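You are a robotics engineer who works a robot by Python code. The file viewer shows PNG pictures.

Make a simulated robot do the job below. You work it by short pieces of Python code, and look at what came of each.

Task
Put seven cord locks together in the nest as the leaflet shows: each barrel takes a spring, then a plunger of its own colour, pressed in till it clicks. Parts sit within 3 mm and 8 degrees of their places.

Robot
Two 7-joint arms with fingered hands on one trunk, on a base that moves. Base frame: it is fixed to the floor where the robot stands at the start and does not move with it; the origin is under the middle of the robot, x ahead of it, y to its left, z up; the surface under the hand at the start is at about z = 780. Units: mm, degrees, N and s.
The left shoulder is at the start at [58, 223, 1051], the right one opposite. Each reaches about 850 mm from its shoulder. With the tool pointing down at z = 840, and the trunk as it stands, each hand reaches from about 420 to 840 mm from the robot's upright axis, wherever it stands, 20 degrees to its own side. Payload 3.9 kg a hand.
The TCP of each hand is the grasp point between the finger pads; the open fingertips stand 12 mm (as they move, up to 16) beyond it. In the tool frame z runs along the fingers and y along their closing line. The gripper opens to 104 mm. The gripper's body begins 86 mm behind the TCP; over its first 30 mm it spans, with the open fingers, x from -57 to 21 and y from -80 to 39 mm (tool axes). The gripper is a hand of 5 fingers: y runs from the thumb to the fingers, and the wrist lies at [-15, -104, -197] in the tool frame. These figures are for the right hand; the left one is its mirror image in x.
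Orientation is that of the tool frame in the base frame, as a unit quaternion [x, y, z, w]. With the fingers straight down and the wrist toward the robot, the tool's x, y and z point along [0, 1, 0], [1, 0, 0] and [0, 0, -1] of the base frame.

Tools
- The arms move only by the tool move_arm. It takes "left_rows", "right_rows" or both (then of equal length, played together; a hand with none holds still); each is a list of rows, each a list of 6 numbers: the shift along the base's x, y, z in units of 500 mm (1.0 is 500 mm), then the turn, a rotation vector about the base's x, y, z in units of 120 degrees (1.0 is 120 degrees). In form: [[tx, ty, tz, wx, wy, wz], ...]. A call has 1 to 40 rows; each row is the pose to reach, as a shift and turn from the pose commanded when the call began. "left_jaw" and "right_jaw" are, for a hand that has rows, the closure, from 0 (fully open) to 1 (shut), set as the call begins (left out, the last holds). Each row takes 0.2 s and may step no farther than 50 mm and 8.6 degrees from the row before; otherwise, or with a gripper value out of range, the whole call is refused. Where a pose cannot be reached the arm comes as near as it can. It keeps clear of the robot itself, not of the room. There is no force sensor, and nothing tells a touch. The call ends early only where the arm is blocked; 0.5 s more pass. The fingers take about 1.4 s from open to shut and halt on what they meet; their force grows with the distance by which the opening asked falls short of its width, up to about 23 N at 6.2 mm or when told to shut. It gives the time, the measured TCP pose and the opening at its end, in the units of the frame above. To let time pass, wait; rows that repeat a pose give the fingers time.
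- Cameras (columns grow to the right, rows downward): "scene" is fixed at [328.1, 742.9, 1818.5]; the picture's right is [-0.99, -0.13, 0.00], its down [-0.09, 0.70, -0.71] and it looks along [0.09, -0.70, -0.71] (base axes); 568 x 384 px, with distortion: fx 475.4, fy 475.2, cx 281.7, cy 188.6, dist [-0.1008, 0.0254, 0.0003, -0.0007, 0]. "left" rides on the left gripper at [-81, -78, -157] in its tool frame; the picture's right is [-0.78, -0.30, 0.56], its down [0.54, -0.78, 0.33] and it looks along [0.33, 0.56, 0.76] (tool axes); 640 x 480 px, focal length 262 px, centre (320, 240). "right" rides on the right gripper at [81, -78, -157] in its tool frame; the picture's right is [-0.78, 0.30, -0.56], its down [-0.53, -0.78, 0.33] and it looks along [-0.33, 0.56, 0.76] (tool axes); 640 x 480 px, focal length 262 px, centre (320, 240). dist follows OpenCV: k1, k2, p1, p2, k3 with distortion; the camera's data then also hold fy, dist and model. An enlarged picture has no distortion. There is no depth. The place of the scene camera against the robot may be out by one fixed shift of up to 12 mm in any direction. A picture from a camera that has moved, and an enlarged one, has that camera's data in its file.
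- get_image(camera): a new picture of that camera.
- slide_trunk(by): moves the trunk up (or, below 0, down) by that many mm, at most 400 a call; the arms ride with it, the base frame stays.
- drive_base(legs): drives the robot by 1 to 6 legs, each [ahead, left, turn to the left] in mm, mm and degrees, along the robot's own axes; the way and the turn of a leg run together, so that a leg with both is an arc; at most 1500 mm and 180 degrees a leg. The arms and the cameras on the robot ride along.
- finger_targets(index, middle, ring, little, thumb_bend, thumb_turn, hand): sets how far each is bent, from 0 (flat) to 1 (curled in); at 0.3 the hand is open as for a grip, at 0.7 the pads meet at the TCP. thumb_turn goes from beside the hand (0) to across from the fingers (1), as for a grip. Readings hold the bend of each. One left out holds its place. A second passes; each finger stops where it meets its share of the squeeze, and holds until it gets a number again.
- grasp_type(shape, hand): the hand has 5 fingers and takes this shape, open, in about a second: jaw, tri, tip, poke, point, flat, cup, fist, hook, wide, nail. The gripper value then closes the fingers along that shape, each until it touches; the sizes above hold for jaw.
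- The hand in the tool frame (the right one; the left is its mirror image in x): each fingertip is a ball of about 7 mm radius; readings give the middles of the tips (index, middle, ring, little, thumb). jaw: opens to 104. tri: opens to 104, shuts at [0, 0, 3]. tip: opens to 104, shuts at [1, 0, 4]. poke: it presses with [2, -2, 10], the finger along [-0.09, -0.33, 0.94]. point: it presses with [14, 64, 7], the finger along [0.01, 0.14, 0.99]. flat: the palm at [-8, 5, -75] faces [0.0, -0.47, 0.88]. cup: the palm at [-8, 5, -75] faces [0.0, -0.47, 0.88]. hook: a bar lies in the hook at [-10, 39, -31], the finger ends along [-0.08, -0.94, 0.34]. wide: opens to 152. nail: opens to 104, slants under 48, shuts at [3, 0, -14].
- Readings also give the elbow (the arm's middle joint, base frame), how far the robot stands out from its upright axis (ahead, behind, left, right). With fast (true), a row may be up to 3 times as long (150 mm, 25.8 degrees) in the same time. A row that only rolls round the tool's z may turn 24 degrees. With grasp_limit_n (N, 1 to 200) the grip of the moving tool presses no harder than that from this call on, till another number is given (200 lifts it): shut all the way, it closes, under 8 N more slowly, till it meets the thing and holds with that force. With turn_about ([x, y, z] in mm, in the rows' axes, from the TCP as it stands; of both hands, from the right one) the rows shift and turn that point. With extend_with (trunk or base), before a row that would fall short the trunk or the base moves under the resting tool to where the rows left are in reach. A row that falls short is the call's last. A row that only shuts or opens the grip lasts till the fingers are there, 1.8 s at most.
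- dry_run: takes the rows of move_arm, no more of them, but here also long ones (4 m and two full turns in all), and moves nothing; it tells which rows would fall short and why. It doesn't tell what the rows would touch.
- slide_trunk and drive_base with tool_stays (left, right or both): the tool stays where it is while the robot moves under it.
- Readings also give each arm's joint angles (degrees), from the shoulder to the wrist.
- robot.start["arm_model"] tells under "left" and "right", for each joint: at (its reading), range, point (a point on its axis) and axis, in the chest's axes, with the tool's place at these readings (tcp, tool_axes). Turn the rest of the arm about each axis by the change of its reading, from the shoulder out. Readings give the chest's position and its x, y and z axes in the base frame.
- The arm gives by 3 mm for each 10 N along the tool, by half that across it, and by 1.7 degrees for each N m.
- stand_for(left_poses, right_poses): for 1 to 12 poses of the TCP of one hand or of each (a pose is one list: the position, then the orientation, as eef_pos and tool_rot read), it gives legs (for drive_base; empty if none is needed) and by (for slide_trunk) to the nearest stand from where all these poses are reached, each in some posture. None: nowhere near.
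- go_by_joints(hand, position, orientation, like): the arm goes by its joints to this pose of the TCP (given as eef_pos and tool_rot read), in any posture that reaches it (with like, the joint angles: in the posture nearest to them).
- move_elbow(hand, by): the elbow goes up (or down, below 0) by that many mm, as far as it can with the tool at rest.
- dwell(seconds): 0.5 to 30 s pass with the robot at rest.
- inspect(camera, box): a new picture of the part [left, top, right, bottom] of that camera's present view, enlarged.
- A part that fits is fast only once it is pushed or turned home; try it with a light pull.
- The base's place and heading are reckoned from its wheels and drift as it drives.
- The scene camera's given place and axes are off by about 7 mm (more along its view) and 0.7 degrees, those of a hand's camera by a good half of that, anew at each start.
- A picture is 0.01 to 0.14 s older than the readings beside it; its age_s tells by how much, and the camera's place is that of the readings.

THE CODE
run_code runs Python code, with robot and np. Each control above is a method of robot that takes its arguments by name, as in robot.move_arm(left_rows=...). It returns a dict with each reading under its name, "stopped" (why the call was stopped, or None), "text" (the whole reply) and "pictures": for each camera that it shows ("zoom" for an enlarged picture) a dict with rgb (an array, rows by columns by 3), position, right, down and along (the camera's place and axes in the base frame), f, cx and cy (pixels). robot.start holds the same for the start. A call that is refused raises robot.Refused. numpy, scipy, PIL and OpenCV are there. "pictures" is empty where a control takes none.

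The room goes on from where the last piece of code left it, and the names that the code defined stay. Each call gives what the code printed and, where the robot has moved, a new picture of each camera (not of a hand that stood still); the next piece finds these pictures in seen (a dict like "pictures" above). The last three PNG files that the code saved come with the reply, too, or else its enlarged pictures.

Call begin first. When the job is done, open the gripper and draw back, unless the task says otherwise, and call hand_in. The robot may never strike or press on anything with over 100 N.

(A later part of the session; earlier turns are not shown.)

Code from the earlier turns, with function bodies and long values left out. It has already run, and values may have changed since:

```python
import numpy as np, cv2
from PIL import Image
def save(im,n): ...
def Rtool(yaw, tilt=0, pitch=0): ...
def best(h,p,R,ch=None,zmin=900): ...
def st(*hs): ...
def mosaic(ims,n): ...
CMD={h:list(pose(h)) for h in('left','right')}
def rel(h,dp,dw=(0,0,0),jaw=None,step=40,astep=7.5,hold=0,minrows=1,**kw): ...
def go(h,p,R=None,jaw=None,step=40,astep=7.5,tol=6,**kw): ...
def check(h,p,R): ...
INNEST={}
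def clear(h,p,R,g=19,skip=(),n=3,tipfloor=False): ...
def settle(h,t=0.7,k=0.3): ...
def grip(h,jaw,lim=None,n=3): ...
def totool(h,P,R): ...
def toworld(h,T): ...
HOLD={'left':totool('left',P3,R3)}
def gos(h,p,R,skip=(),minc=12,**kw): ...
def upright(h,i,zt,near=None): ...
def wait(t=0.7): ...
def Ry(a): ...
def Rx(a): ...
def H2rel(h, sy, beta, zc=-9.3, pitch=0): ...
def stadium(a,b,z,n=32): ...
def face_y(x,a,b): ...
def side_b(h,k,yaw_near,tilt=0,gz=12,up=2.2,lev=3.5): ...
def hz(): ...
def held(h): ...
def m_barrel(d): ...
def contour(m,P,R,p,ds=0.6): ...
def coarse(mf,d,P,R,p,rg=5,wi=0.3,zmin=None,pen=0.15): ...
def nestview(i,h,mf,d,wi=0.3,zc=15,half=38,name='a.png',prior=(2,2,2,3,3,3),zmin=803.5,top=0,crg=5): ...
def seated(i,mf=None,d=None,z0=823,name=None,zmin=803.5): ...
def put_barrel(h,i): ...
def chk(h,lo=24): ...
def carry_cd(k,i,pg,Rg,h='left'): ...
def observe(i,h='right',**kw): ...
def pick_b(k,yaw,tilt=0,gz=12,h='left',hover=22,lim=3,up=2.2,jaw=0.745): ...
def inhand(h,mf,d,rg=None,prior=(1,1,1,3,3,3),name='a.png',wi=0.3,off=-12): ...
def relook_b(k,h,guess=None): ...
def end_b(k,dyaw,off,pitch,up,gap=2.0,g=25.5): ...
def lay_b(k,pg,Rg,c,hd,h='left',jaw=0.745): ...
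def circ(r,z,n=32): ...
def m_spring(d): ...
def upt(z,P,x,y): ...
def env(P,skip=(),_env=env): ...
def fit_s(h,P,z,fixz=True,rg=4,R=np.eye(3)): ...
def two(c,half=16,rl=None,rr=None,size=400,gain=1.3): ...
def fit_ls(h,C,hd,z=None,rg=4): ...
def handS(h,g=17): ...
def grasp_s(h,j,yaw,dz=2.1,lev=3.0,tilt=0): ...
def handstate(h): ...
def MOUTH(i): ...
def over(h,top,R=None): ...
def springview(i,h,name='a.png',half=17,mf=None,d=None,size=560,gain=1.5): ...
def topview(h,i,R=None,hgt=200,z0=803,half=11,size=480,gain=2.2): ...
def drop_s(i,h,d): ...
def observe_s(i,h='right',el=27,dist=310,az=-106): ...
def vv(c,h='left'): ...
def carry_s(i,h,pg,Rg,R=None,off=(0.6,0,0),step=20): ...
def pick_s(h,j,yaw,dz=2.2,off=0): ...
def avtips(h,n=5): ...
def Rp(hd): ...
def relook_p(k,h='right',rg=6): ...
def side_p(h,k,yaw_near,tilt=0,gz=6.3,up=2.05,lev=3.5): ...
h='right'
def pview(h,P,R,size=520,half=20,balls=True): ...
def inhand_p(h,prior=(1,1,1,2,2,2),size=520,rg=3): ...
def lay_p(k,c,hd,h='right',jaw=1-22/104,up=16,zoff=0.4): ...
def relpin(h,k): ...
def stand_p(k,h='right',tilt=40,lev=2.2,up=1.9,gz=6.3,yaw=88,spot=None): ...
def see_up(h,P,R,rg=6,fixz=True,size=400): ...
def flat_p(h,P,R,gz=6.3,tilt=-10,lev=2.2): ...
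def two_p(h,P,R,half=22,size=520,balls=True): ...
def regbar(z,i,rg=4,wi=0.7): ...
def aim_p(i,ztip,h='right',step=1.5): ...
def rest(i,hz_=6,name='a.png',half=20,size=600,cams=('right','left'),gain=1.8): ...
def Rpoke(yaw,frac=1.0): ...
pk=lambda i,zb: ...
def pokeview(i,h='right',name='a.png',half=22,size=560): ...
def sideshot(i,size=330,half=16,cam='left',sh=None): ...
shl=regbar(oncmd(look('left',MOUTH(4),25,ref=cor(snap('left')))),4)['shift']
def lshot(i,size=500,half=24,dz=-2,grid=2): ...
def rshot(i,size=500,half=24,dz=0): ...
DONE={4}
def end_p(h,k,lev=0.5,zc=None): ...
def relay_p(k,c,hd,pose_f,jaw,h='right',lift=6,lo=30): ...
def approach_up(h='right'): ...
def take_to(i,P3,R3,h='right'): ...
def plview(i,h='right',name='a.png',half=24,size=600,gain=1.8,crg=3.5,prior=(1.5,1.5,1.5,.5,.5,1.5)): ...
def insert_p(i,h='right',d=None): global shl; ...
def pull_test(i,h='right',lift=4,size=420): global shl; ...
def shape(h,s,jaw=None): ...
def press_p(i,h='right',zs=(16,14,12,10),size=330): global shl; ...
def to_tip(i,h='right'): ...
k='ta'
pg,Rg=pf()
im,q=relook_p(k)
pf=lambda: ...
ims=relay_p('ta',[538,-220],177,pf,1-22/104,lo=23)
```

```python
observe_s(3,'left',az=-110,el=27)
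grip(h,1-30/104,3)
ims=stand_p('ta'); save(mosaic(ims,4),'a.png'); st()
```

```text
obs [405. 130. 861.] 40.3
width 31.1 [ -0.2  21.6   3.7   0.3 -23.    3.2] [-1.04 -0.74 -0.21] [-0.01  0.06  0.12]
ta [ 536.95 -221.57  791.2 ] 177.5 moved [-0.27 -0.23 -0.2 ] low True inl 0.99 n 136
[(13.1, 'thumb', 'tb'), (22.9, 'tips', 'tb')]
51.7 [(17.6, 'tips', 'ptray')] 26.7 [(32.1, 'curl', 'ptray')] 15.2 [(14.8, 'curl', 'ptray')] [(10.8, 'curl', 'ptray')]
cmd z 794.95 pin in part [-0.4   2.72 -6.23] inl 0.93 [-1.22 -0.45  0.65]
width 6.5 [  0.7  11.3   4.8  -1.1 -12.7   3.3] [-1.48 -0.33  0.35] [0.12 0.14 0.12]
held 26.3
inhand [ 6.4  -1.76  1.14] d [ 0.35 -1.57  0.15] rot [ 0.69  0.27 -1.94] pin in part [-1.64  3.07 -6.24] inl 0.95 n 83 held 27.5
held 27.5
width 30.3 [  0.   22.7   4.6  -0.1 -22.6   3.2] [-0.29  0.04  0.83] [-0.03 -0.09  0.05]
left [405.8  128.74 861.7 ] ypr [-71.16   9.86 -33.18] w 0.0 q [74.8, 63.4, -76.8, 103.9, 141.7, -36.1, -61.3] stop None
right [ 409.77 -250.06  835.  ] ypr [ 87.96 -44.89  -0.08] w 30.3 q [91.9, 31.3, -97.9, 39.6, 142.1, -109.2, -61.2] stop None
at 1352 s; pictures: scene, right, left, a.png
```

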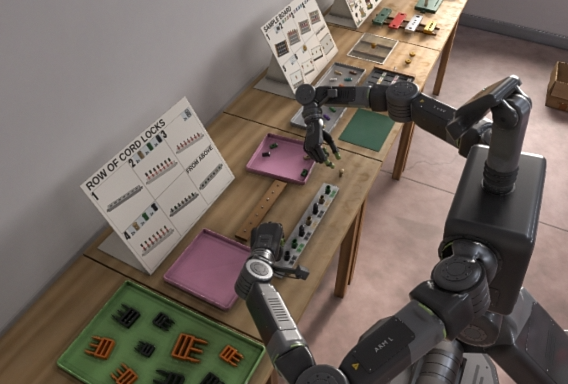

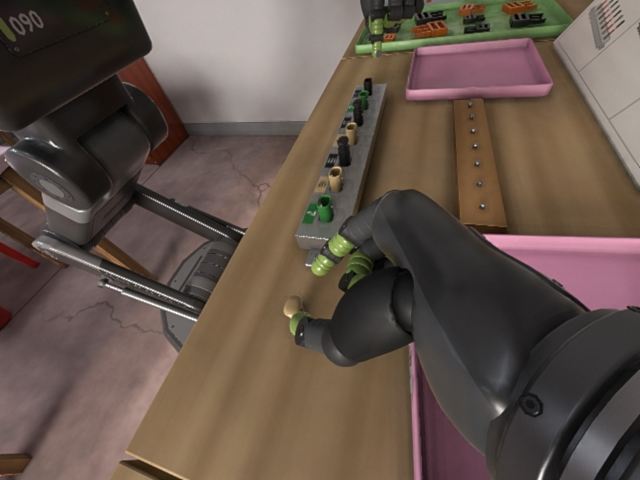

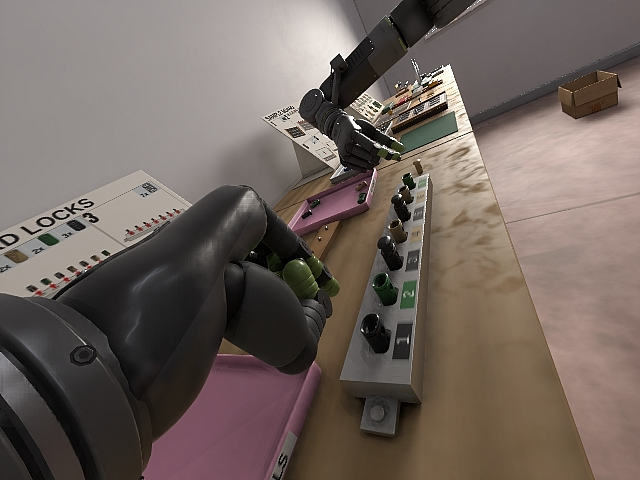

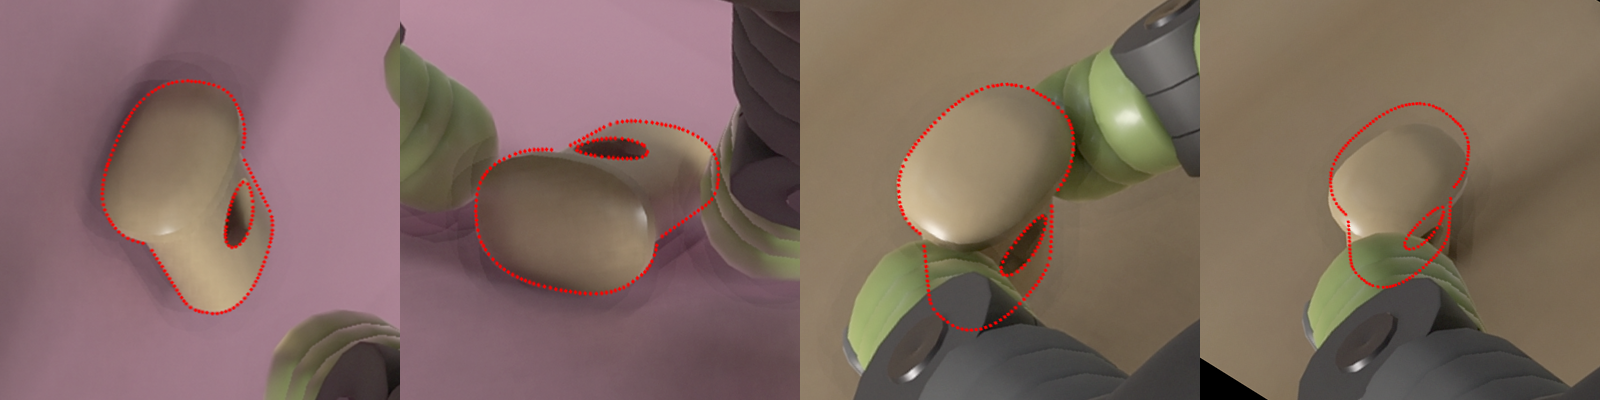

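```python
P3,R3=approach_up()
```

```text
up [ 385.33 -251.44  802.7 ] moved [-1.17  0.06 -0.  ] yaw 86.4 inl 1.00 n 77
up [ 385.08 -250.75  802.7 ] moved [-0.25  0.69 -0.  ] yaw 85.0 inl 0.99 n 78
at 1361 s; pictures: scene, right, a.png
```

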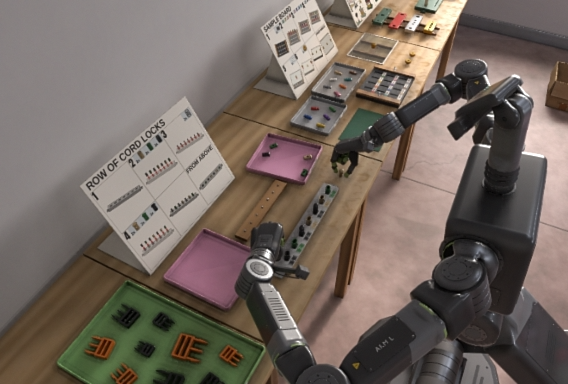

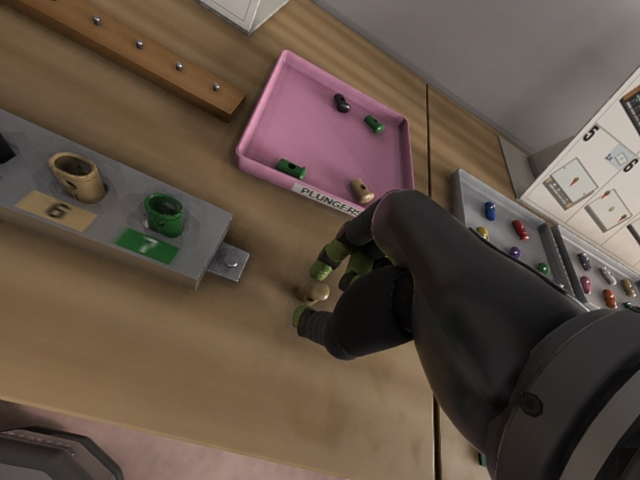

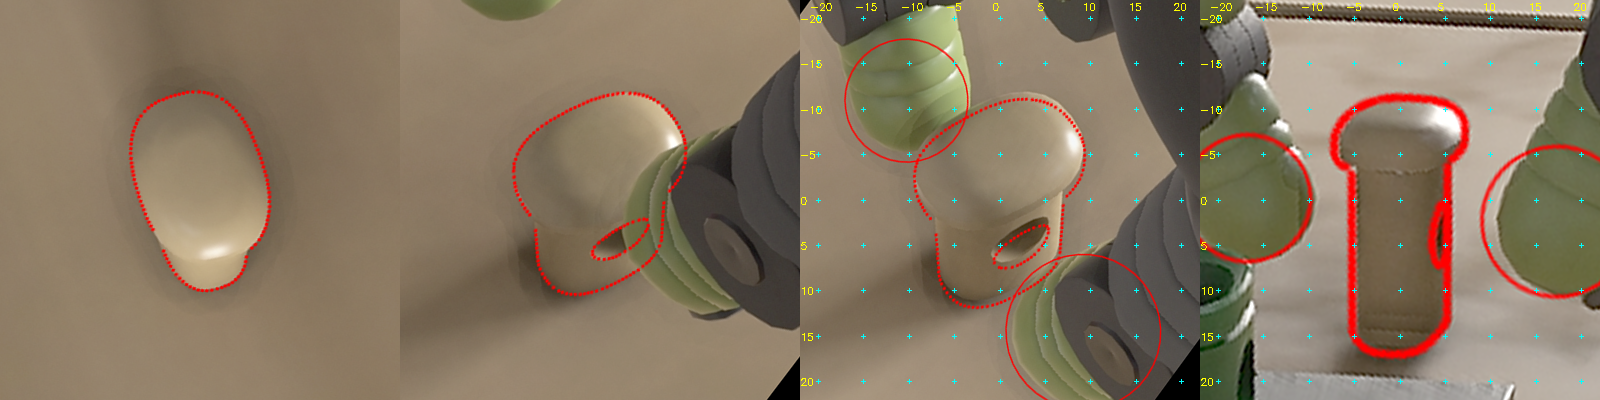

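```python
take_to(3,P3,R3); a=np.array(Image.open('a.png'))
HOLD[h]=plview.T
if np.linalg.norm(plview.tip[:2])<3.5: aim_p(3,2.0); plview(3)
```

```text
width 1.9 [  1.1  10.2   4.6  -0.5 -10.6   3.5] [-1.22 -0.53 -0.49] [-0.1   0.14 -0.  ]
shifts [-0.19 -0.54 -0.11] [ 1.    0.46 -0.21] q 0.58 d [ 0.96 -0.45  0.01] [0.41 0.41]
head rel [ 0.27 -1.36 26.  ] tip rel [ 0.47 -1.4   4.25] lean [-0.52  0.12] yaw -0.5 inl 0.66 n 145 held 19.4
shifts [-0.07  0.18 -0.8 ] [ 0.99  0.43 -0.17] q 0.63 d [0.01 0.19 0.65] [0.24 0.24]
head rel [ 0.13  0.91 23.71] tip rel [0.27 0.89 1.96] lean [-0.37  0.08] yaw -0.6 inl 0.62 n 155 held 20.8
at 1373 s; pictures: scene, right, b.png, a.png
```

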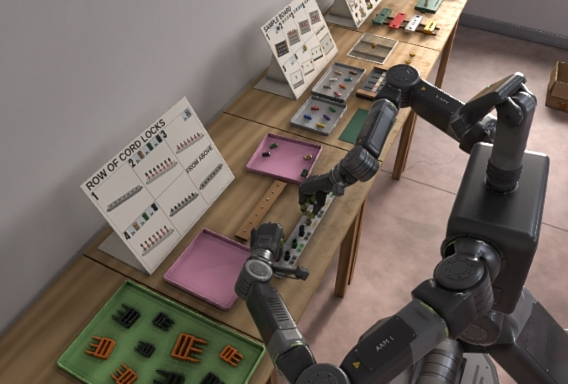

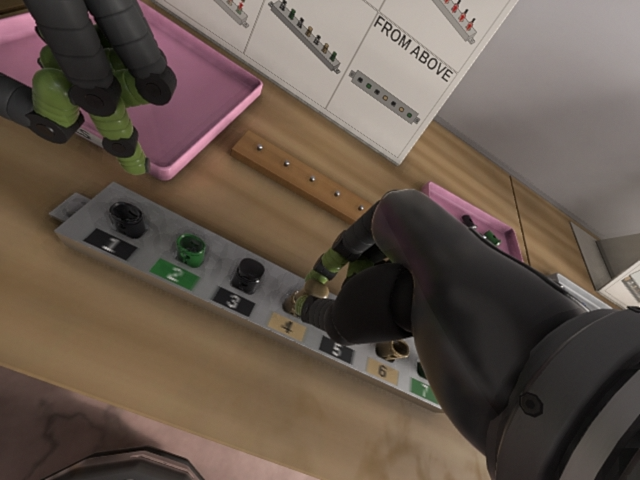

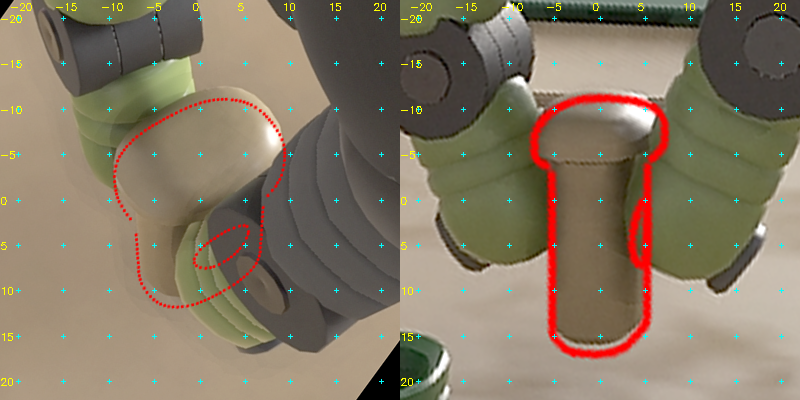

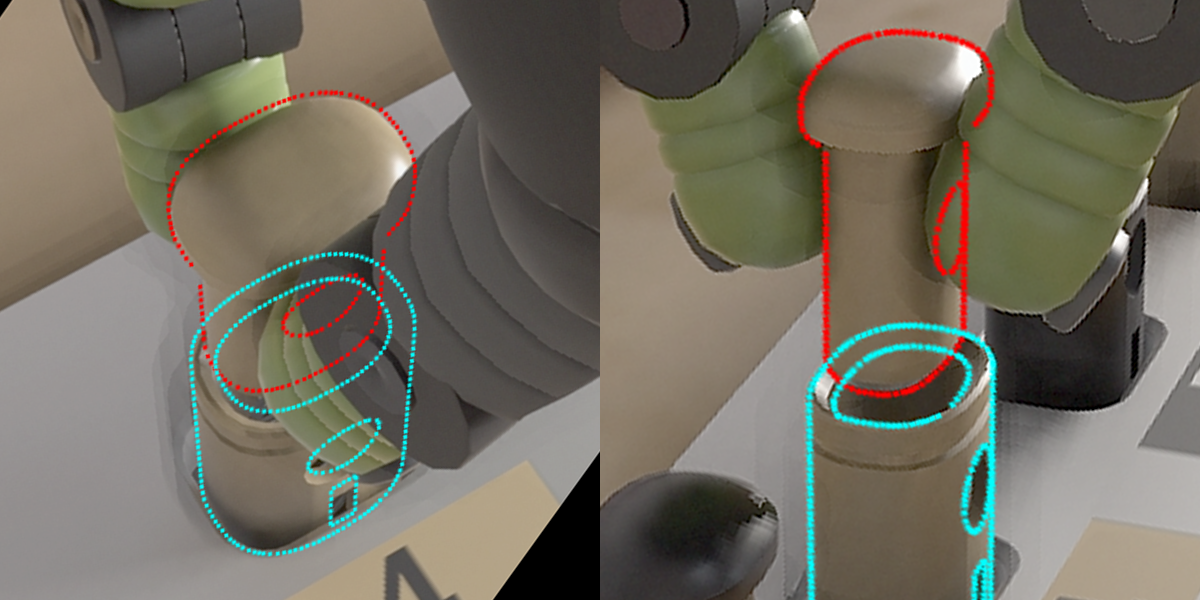

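```python
def take_to(i,P3,R3,h='right'):
    pg,Rg=CMD[h][0].copy(),CMD[h][1].copy()
    grip(h,1.0,3); wait(0.5); HOLD[h]=totool(h,P3+[0.2,0.3,0],R3)
    go(h,pg+[0,0,3],Rg,step=1.5); go(h,pg+[0,0,10],Rg,step=4); wait(0.5); chk(h,17.5); ims,Z=two_p(h,*toworld(h,HOLD[h]),size=400,balls=False); save(mosaic(ims,2),'b.png')
    go(h,pg+[0,0,62],Rg,step=15); chk(h,17.5)
    P,R=upright(h,i,864); gos(h,P,R,step=25,minc=5); chk(h,17.5); P,R=upright(h,i,849); go(h,P,R,step=4); settle(h)
    plview(i); HOLD[h]=plview.T
    if np.linalg.norm(plview.tip[:2])<3.5: aim_p(i,2.0); plview(i)
def insert_p(i,h='right',d=None):
    global shl
    shl=plview.Z[1]['shift']; d=-0.6*plview.tip[:2] if d is None else d
    rel(h,[d[0],d[1],0]); rel(h,[0,0,-8-plview.tip[2]],step=1.2); wait(0.5); ims=plview(i,name=None,size=420); a=lshot(i,420)
    if abs(plview.P[2]-MOUTH(i)[2]-13.75)>2: save(mosaic(ims+[a],3),'a.png'); raise RuntimeError('not in')
    grip(h,1-22/104); wait(0.5); rel(h,[0,0,26],step=8); wait(0.5); INNEST[i]=834.5
    save(mosaic(ims+[a,lshot(i,420)],4),'a.png')
insert_p(3)
```

```text
shifts [-0.5  -0.36 -0.57] [ 0.83  0.4  -0.21] q 0.79 d [ 0.54  0.   -0.19] [0.23 0.23]
head rel [ 0.06 -0.35 13.13] tip rel [ 0.13 -0.33 -8.62] lean [-0.16 -0.06] yaw -0.6 inl 0.66 n 101 held 20.8
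width 19.6 [  0.2  18.7   3.9   0.2 -20.1   3. ] [ 0.05 -0.64 -0.47] [-0.24  0.1  -0.19]
at 1380 s; pictures: scene, right, a.png
```

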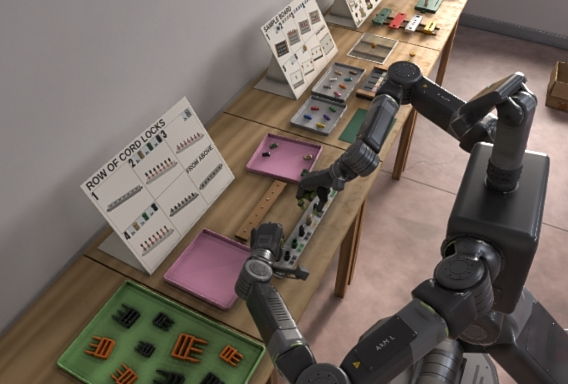

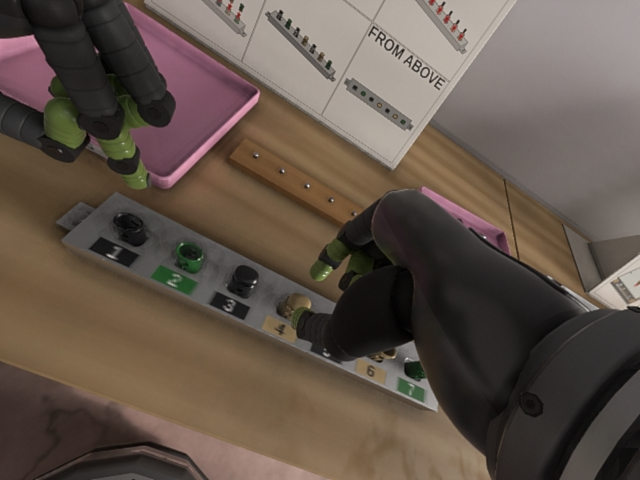

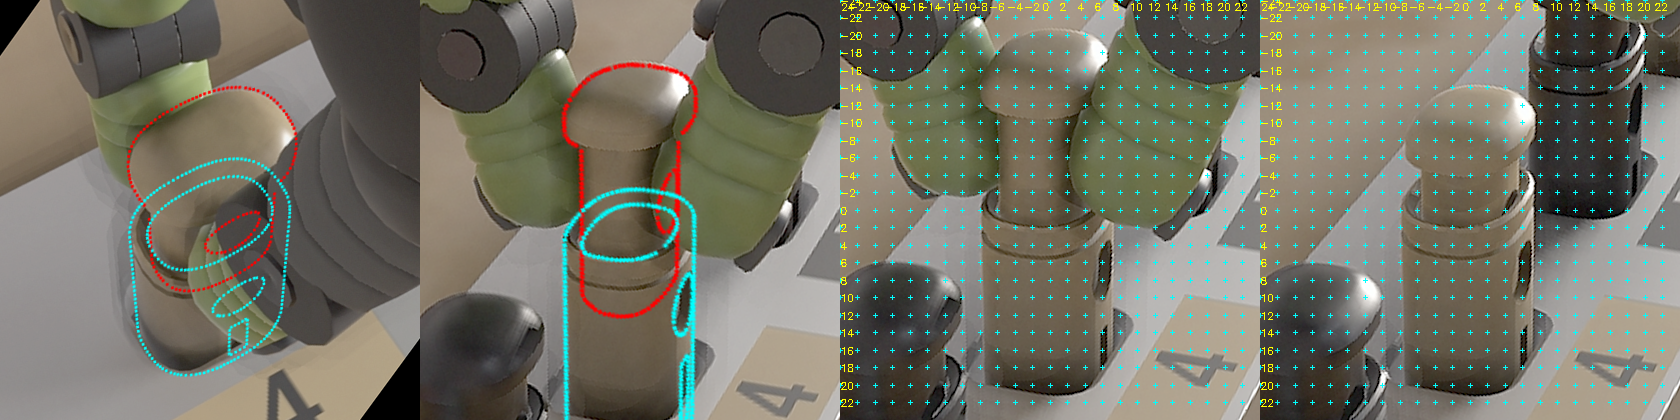

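```python
ims=press_p(3,zs=(15,12,10,9)); save(mosaic(ims,4),'b.png')
to_tip(3); save(mosaic(pull_test(3,size=520),3),'a.png')
```

```text
reg right [ 0.1  -0.14 -0.91] n 277 inl 0.71
15 [-0.46 -1.01 -0.79] [2.2, 0.2, 3.4]
12 [1.66 0.8  2.41] [3.8, -1.9, 2.8]
10 [1.22 0.85 4.91] [1.5, 1.9, 2.8]
9 [ 2.19 -0.39  4.91] [2.1, 0.0, 2.8]
width 26.4 [  0.8  19.3   3.9  -0.4 -18.6   3.2] [ 0.77 -0.71  1.  ] [ 0.18 -0.24  0.09]
width 11.0 [  0.9  12.3   4.4  -0.4 -13.2   2.9] [ 0.21  0.1  -0.22] [ 0.04  0.29 -0.07]
held 25.5
width 22.7 [  0.2  19.3   4.4  -0.2 -19.5   2.4] [-0.26  0.25 -0.12] [ 0.04  0.29 -0.07]
at 1417 s; pictures: scene, right, b.png, a.png
```

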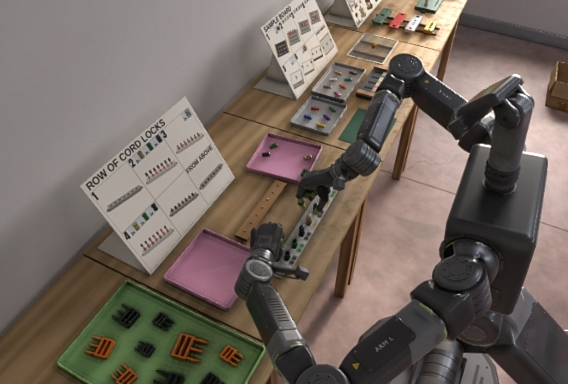

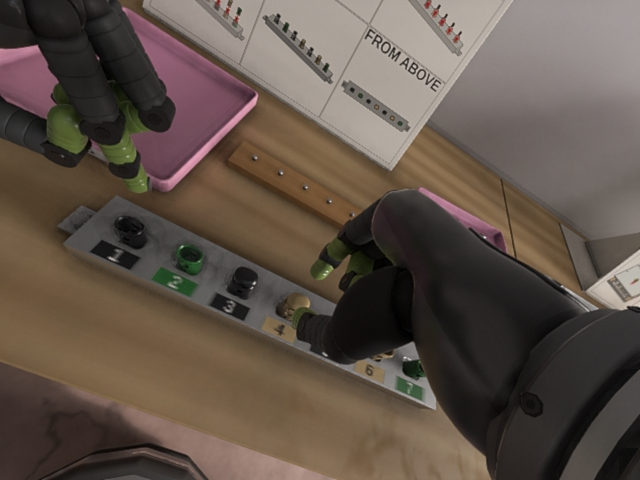

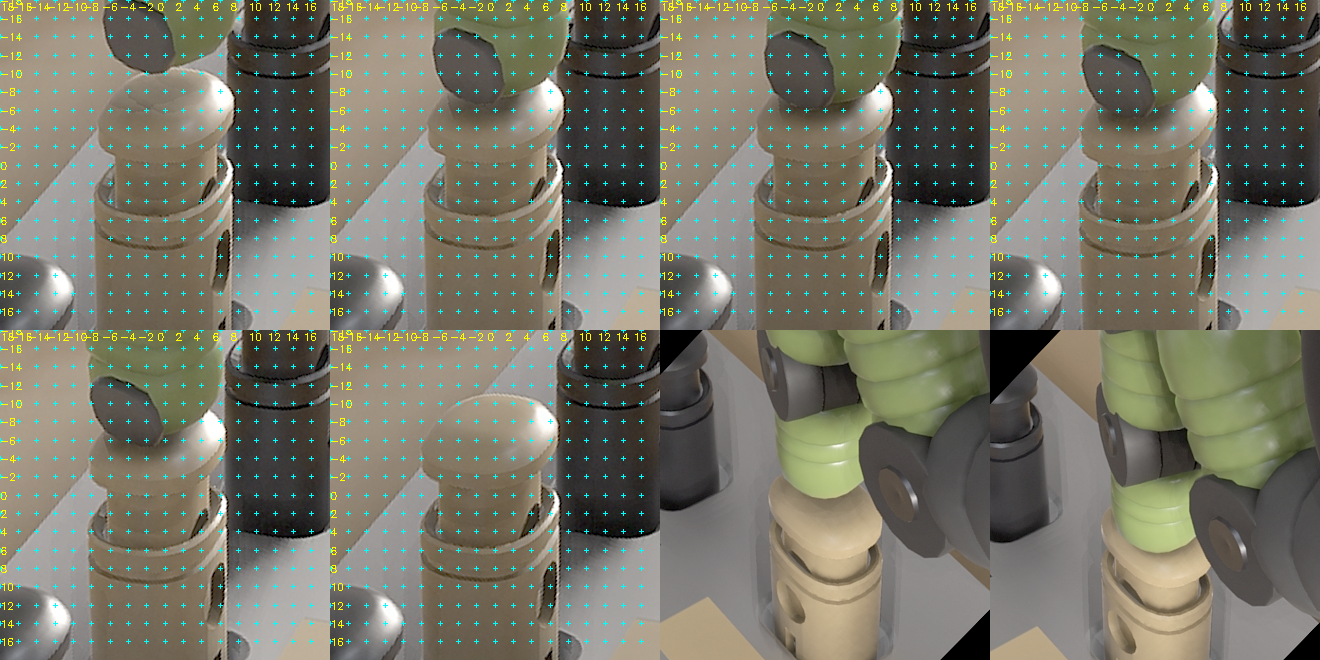

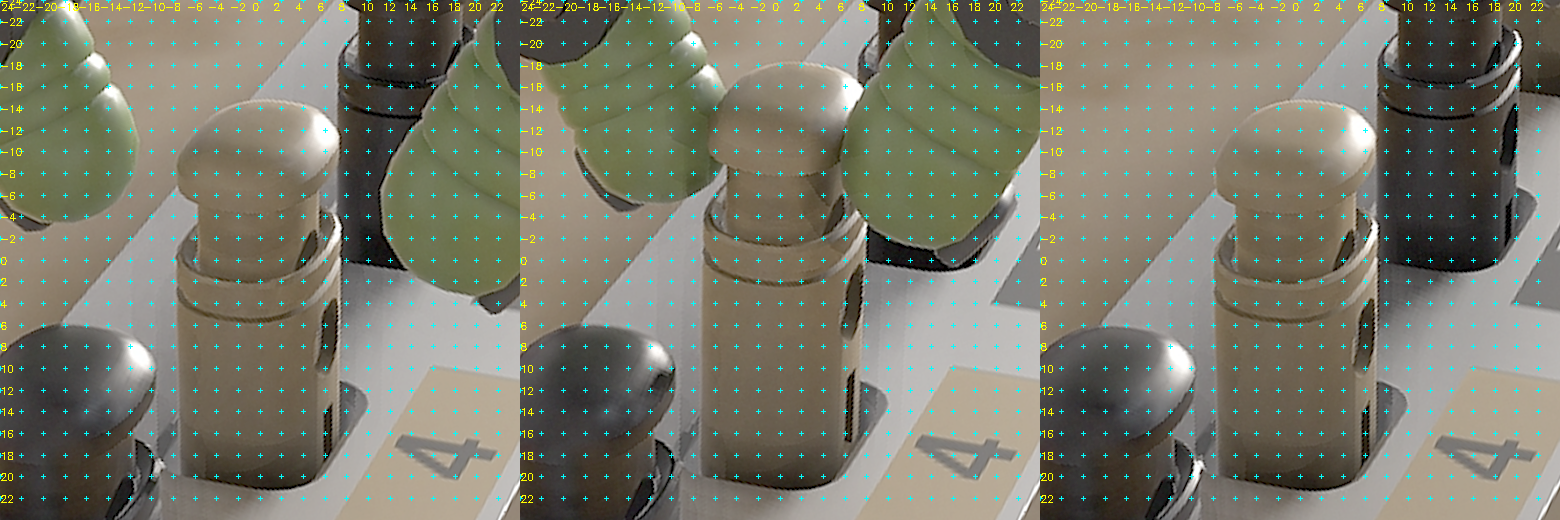

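```python
DONE.add(3)
for hd in (177,190,200):
    R=Rtool(hd+90-360,0); R2=Rtool(hd-90,0)@Rx(-2.2)@Ry(-40)
    print(hd,best(h,np.array([544,-220,797]),R)[0],best(h,np.array([541,-220,795]),R2)[0],clear(h,np.array([541,-220,795]),R2,19,[],2))
k='ka'; pf=lambda: side_p(h,'ka',-63,0,gz=7,up=1.4,lev=2.8)
pg,Rg=pf()
gos(h,[480,-100,875],Rtool(0,0)); gos(h,[590,-225,850],Rtool(-30,0)); gos(h,pg+[0,0,40],Rg,jaw=1-22/104); go(h,pg+[0,0,22],Rg,step=10); settle(h)
im,q=relook_p(k); save(im,'a.png'); st()
```

```text
177 21.5943063629569 54.40669640675958 [(14.5, 'thumb', 'tb'), (23.8, 'idx', 'gb')]
190 25.468814731797522 63.33168021480594 [(14.2, 'thumb', 'tb'), (17.3, 'idx', 'gb')]
200 27.590542443706454 62.40515829128178 [(13.6, 'idx', 'gb'), (15.6, 'thumb', 'tb')]
ka [ 633.38 -231.52  791.4 ] -153.6 moved [-2.12  0.37 -0.  ] low False inl 0.77 n 135
left [405.32 131.01 860.8 ] ypr [-71.02   9.78 -33.17] w 0.0 q [74.7, 63.3, -77.3, 103.7, 142.2, -35.9, -62.1] stop None
right [ 642.7 -229.   817.6] ypr [-62.47   0.07  -2.64] w 21.1 q [99.7, 6.7, -111.7, 34.9, 68.2, -80.1, 95.8] stop None
at 1423 s; pictures: scene, right, a.png
```

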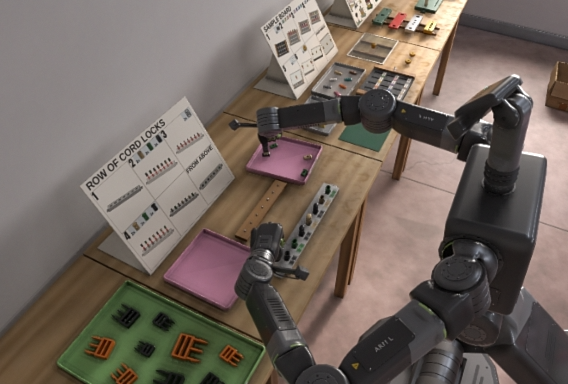

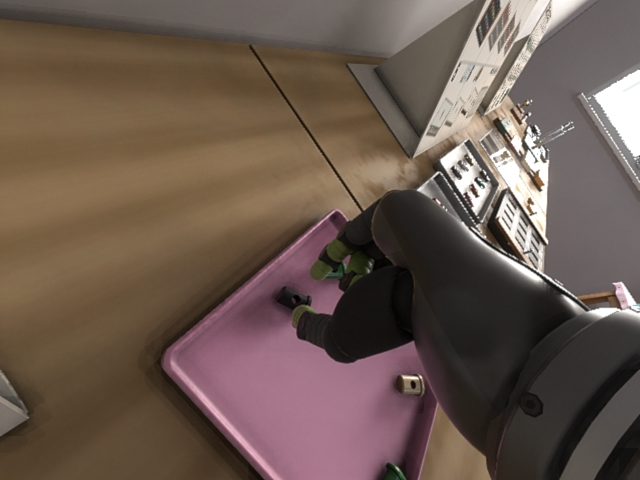

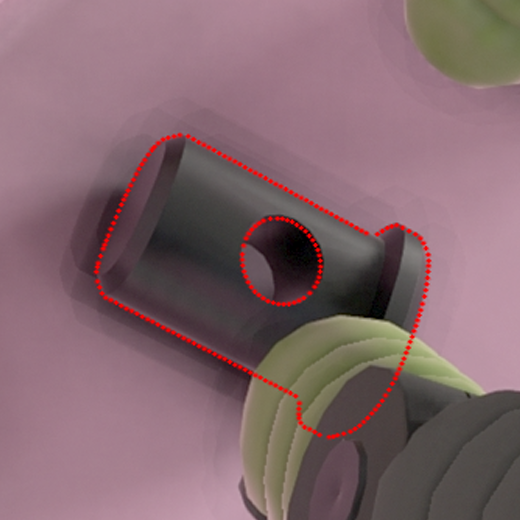

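```python
pf=lambda: side_p(h,'ka',-63,0,gz=7,up=0.9,lev=2.6)
ims=relay_p('ka',[540,-220],190,pf,1-22/104,lo=22); save(mosaic(ims,4),'a.png'); st()
```

```text
ka [ 633.35 -231.48  791.4 ] -153.7 moved [-0.03  0.04 -0.  ] low False inl 0.76 n 135
[(10.6, 'idx', 'ga'), (12.9, 'tips', 'ga')]
end 24 [(30.5, 'idx', 'tb'), (32.8, 'curl', 'gb')]
width 10.5 [  1.   11.1   3.9  -0.1 -14.9   3.2] [-0.11  0.41  2.01] [-0.1   0.13  0.07]
held 26.0
held 26.0
width 23.9 [  0.6  16.8   4.6  -0.6 -22.2   3.3] [-0.32  0.39  1.71] [0.17 0.06 0.09]
ka [ 541.49 -219.43  791.4 ] -169.4 moved [ 1.49  0.57 -0.  ] low False inl 0.69 n 143
left [405.25 130.88 860.8 ] ypr [-71.02   9.78 -33.17] w 0.0 q [74.7, 63.3, -77.3, 103.6, 142.2, -36.0, -62.1] stop None
right [ 547.15 -220.08  816.1 ] ypr [-79.8    0.14  -2.54] w 21.4 q [104.2, 16.6, -111.9, 64.8, 72.0, -97.7, 126.8] stop None
at 1434 s; pictures: scene, right, a.png
```

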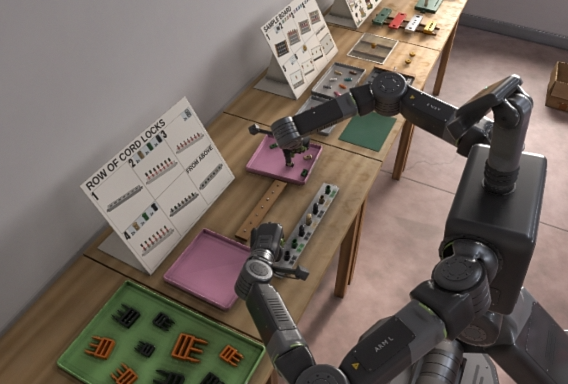

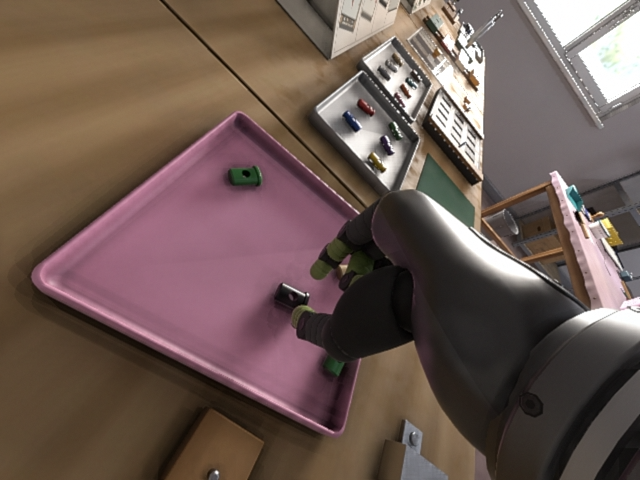

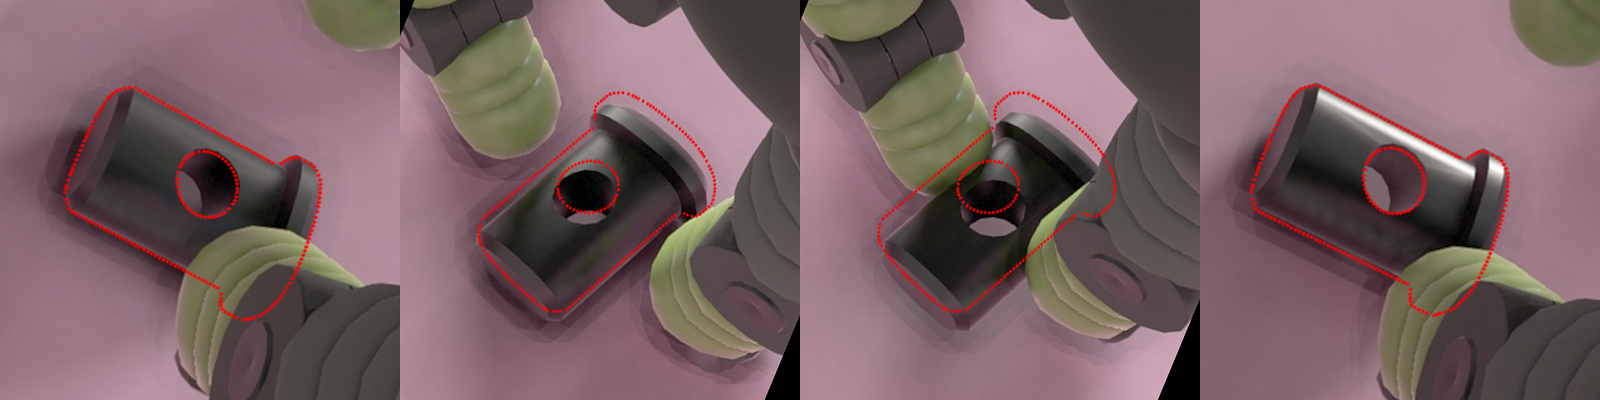

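```python
observe_s(0,'left',az=-110,el=26)
gos(h,[545,-220,835],Rtool(-20,0),jaw=1-30/104); gos(h,[542,-220,835],Rtool(55,15))
ims=stand_p('ka'); save(mosaic(ims,4),'a.png'); st()
```

```text
obs [405. 271. 857.] 54.7
ka [ 541.77 -220.1   790.85] -168.2 moved [ 0.28 -0.67 -0.55] low True inl 0.99 n 130
[(16.4, 'thumb', 'tb'), (19.8, 'idx', 'gb')]
52.4 [(17.2, 'tips', 'ptray')] 26.6 [(32.1, 'curl', 'ptray')] 15.4 [(14.8, 'curl', 'ptray')] [(10.8, 'curl', 'ptray')]
cmd z 794.60 pin in part [-0.49  2.73 -6.22] inl 0.87 [ 0.39 -0.76  1.4 ]
width 11.3 [  0.9  10.9   3.4  -1.7 -14.6   3.2] [ 0.23 -0.61  0.9 ] [-0.04  0.03  0.04]
held 26.0
inhand [ 5.86 -1.52  1.33] d [-0.19 -1.33  0.35] rot [ 0.83  0.55 -1.23] pin in part [-1.33  2.84 -5.73] inl 0.98 n 81 held 25.4
held 25.5
width 26.9 [  0.1  21.3   5.1   0.4 -22.9   2.6] [-0.64 -0.19 -0.97] [-0.03 -0.09  0.05]
left [404.76 271.27 856.1 ] ypr [-70.77   9.85 -32.78] w 0.0 q [68.8, 73.1, -70.9, 89.4, 154.1, -57.2, -78.1] stop None
right [ 409.37 -248.93  834.5 ] ypr [ 88.02 -44.91  -0.23] w 26.9 q [92.0, 30.7, -100.4, 38.7, 143.8, -108.8, -62.4] stop None
at 1459 s; pictures: scene, right, left, a.png
```

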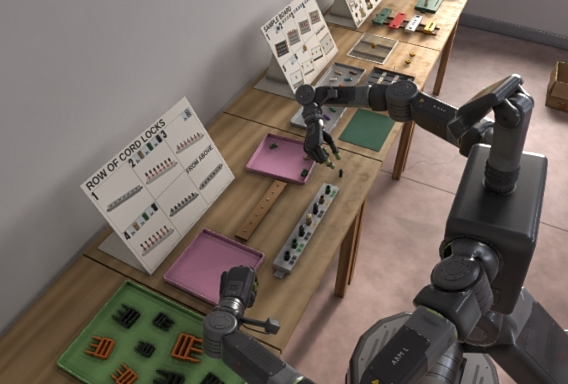

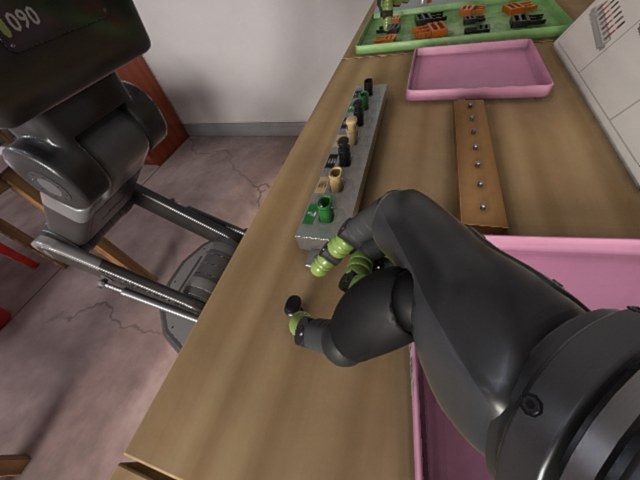

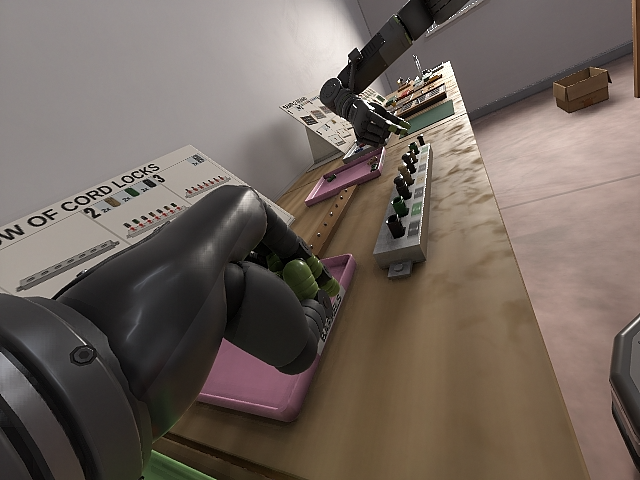

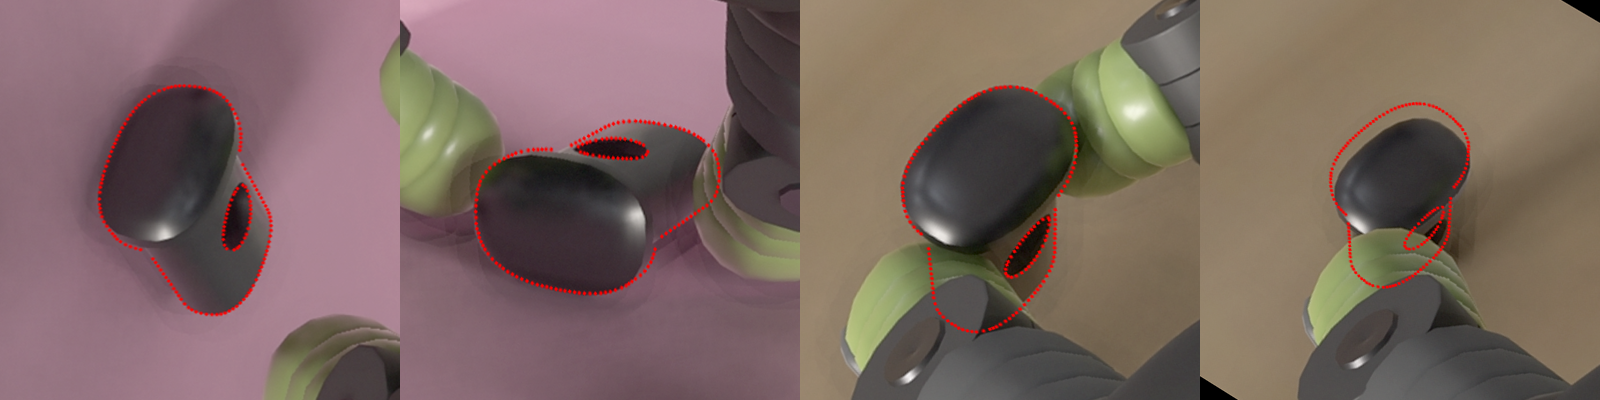

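```python
P3,R3=approach_up()
Rt=Rtool(0,0)@Rx(-2.2)@Ry(10); print(check(h,MOUTH(0)+[0,0,10],Rt))
```

```text
up [ 385.21 -250.39  802.7 ] moved [-1.29  1.11 -0.  ] yaw 89.5 inl 0.71 n 94
up [ 384.9  -250.19  802.7 ] moved [-0.31  0.2  -0.  ] yaw 88.7 inl 0.91 n 77
(True, 'every row is in reach\nright fingertips at the last pose, as now bent (base frame): [[427.0, -12.0, 830.0], [399.0, -21.0, 877.0], [389.0, -36.0, 883.0], [385.0, -47.0, 886.0], [394.0, -1.0, 829.0]]')
at 1468 s; pictures: scene, right, a.png
```

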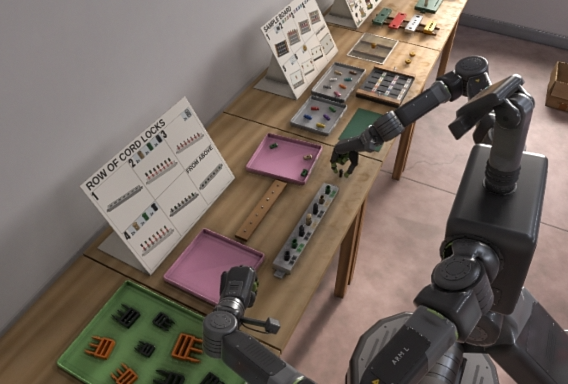

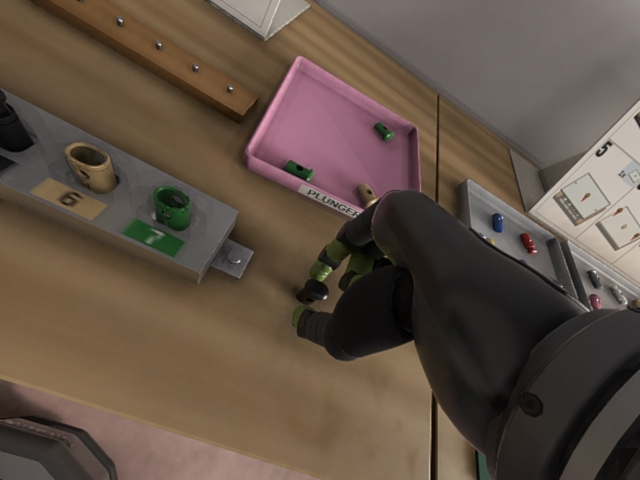

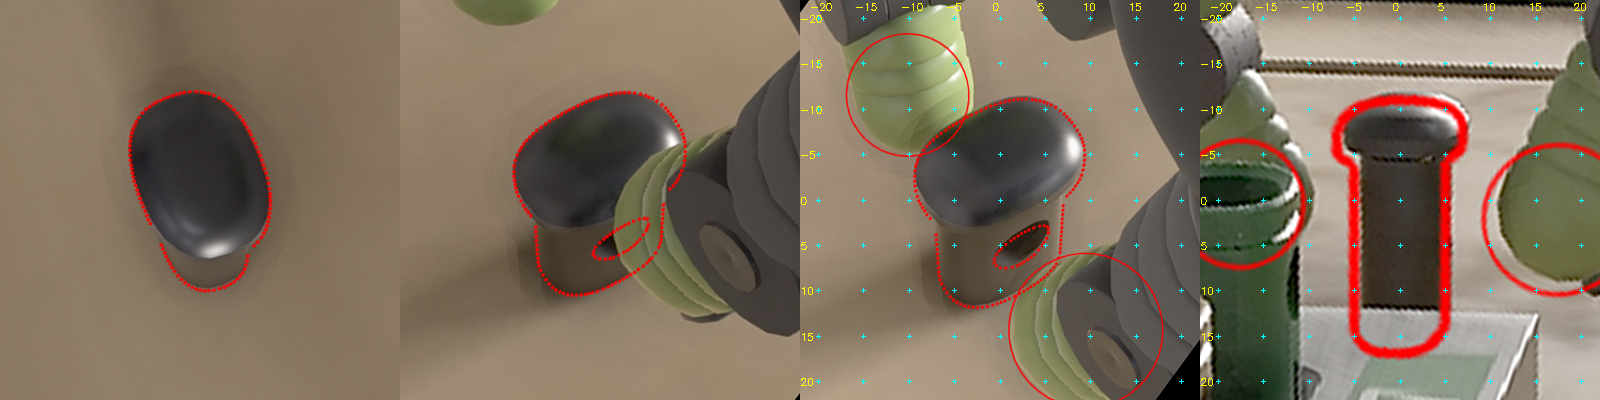

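```python
take_to(0,P3,R3); st()
```

```text
width 5.3 [  1.2   8.9   3.8  -0.6 -11.7   3.1] [ 0.28  0.23 -0.59] [-0.14  0.09  0.05]
shifts [-0.89  0.42  0.13] [ 0.66  0.43 -0.39] q 0.61 d [ 0.25 -0.78 -0.06] [0.25 0.25]
head rel [-0.63 -0.54 26.11] tip rel [-0.42 -0.54  4.36] lean [-0.54 -0.  ] yaw -1.3 inl 0.44 n 154 held 21.6
shifts [0.07 0.75 0.03] [ 0.66  0.43 -0.4 ] q 0.65 d [-0.25  0.21  0.89] [0.36 0.36]
head rel [ 0.71  0.53 24.54] tip rel [0.93 0.51 2.79] lean [-0.58  0.07] yaw -0.8 inl 0.62 n 149 held 21.6
left [405.93 271.58 856.6 ] ypr [-70.91   9.92 -32.8 ] w 0.0 q [68.9, 73.0, -70.9, 89.5, 153.9, -57.0, -77.9] stop None
right [390.14 129.24 843.1 ] ypr [  1.62 -10.24  -1.93] w 2.7 q [106.4, 1.7, -103.6, 101.0, 53.8, -74.5, 110.4] stop None
at 1481 s; pictures: scene, right, b.png, a.png
```

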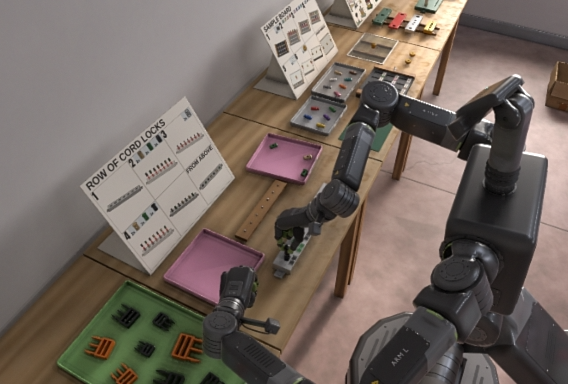

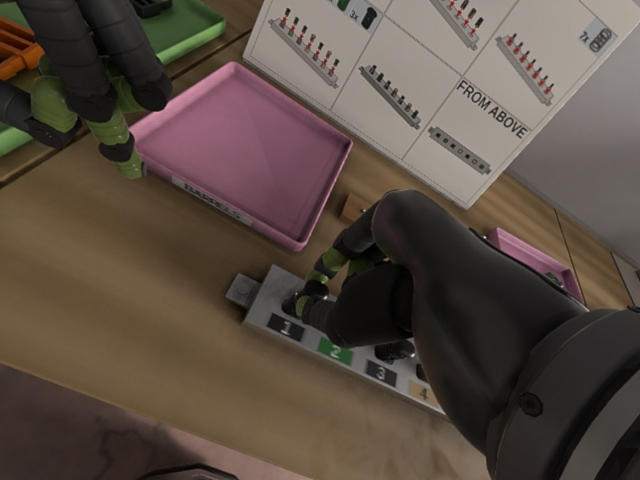

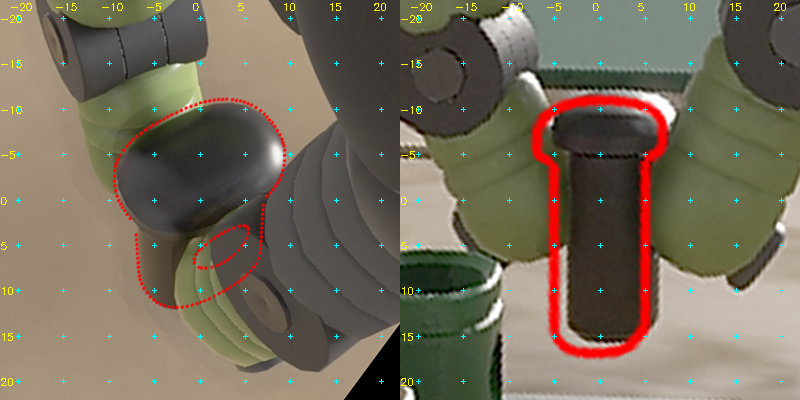

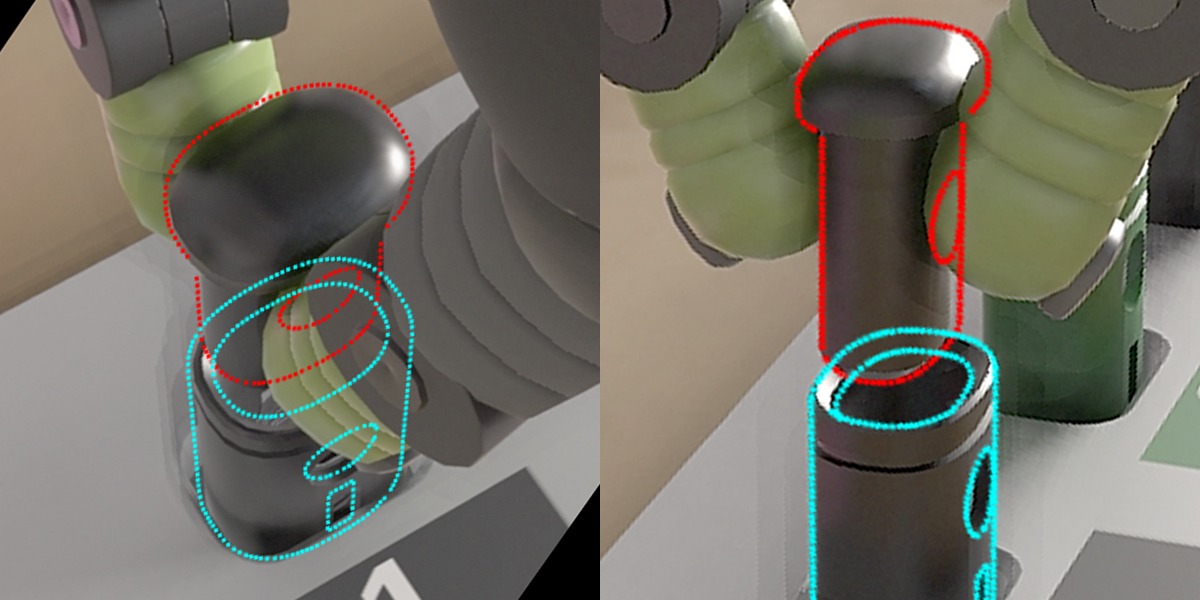

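```python
HOLD[h]=plview.T; rel(h,[-0.9,-0.4,-1.0]); wait(0.5); plview(0,name='b.png')
if np.linalg.norm(plview.tip[:2])<1.0: insert_p(0)
```

```text
shifts [ 0.01  1.16 -0.28] [ 0.66  0.43 -0.4 ] q 0.66 d [-0.18  0.6   0.28] [0.32 0.32]
head rel [-0.43  1.14 23.51] tip rel [-0.15  1.13  1.76] lean [-0.73  0.04] yaw -1.0 inl 0.61 n 155 held 21.6
at 1481 s; pictures: scene, b.png
```

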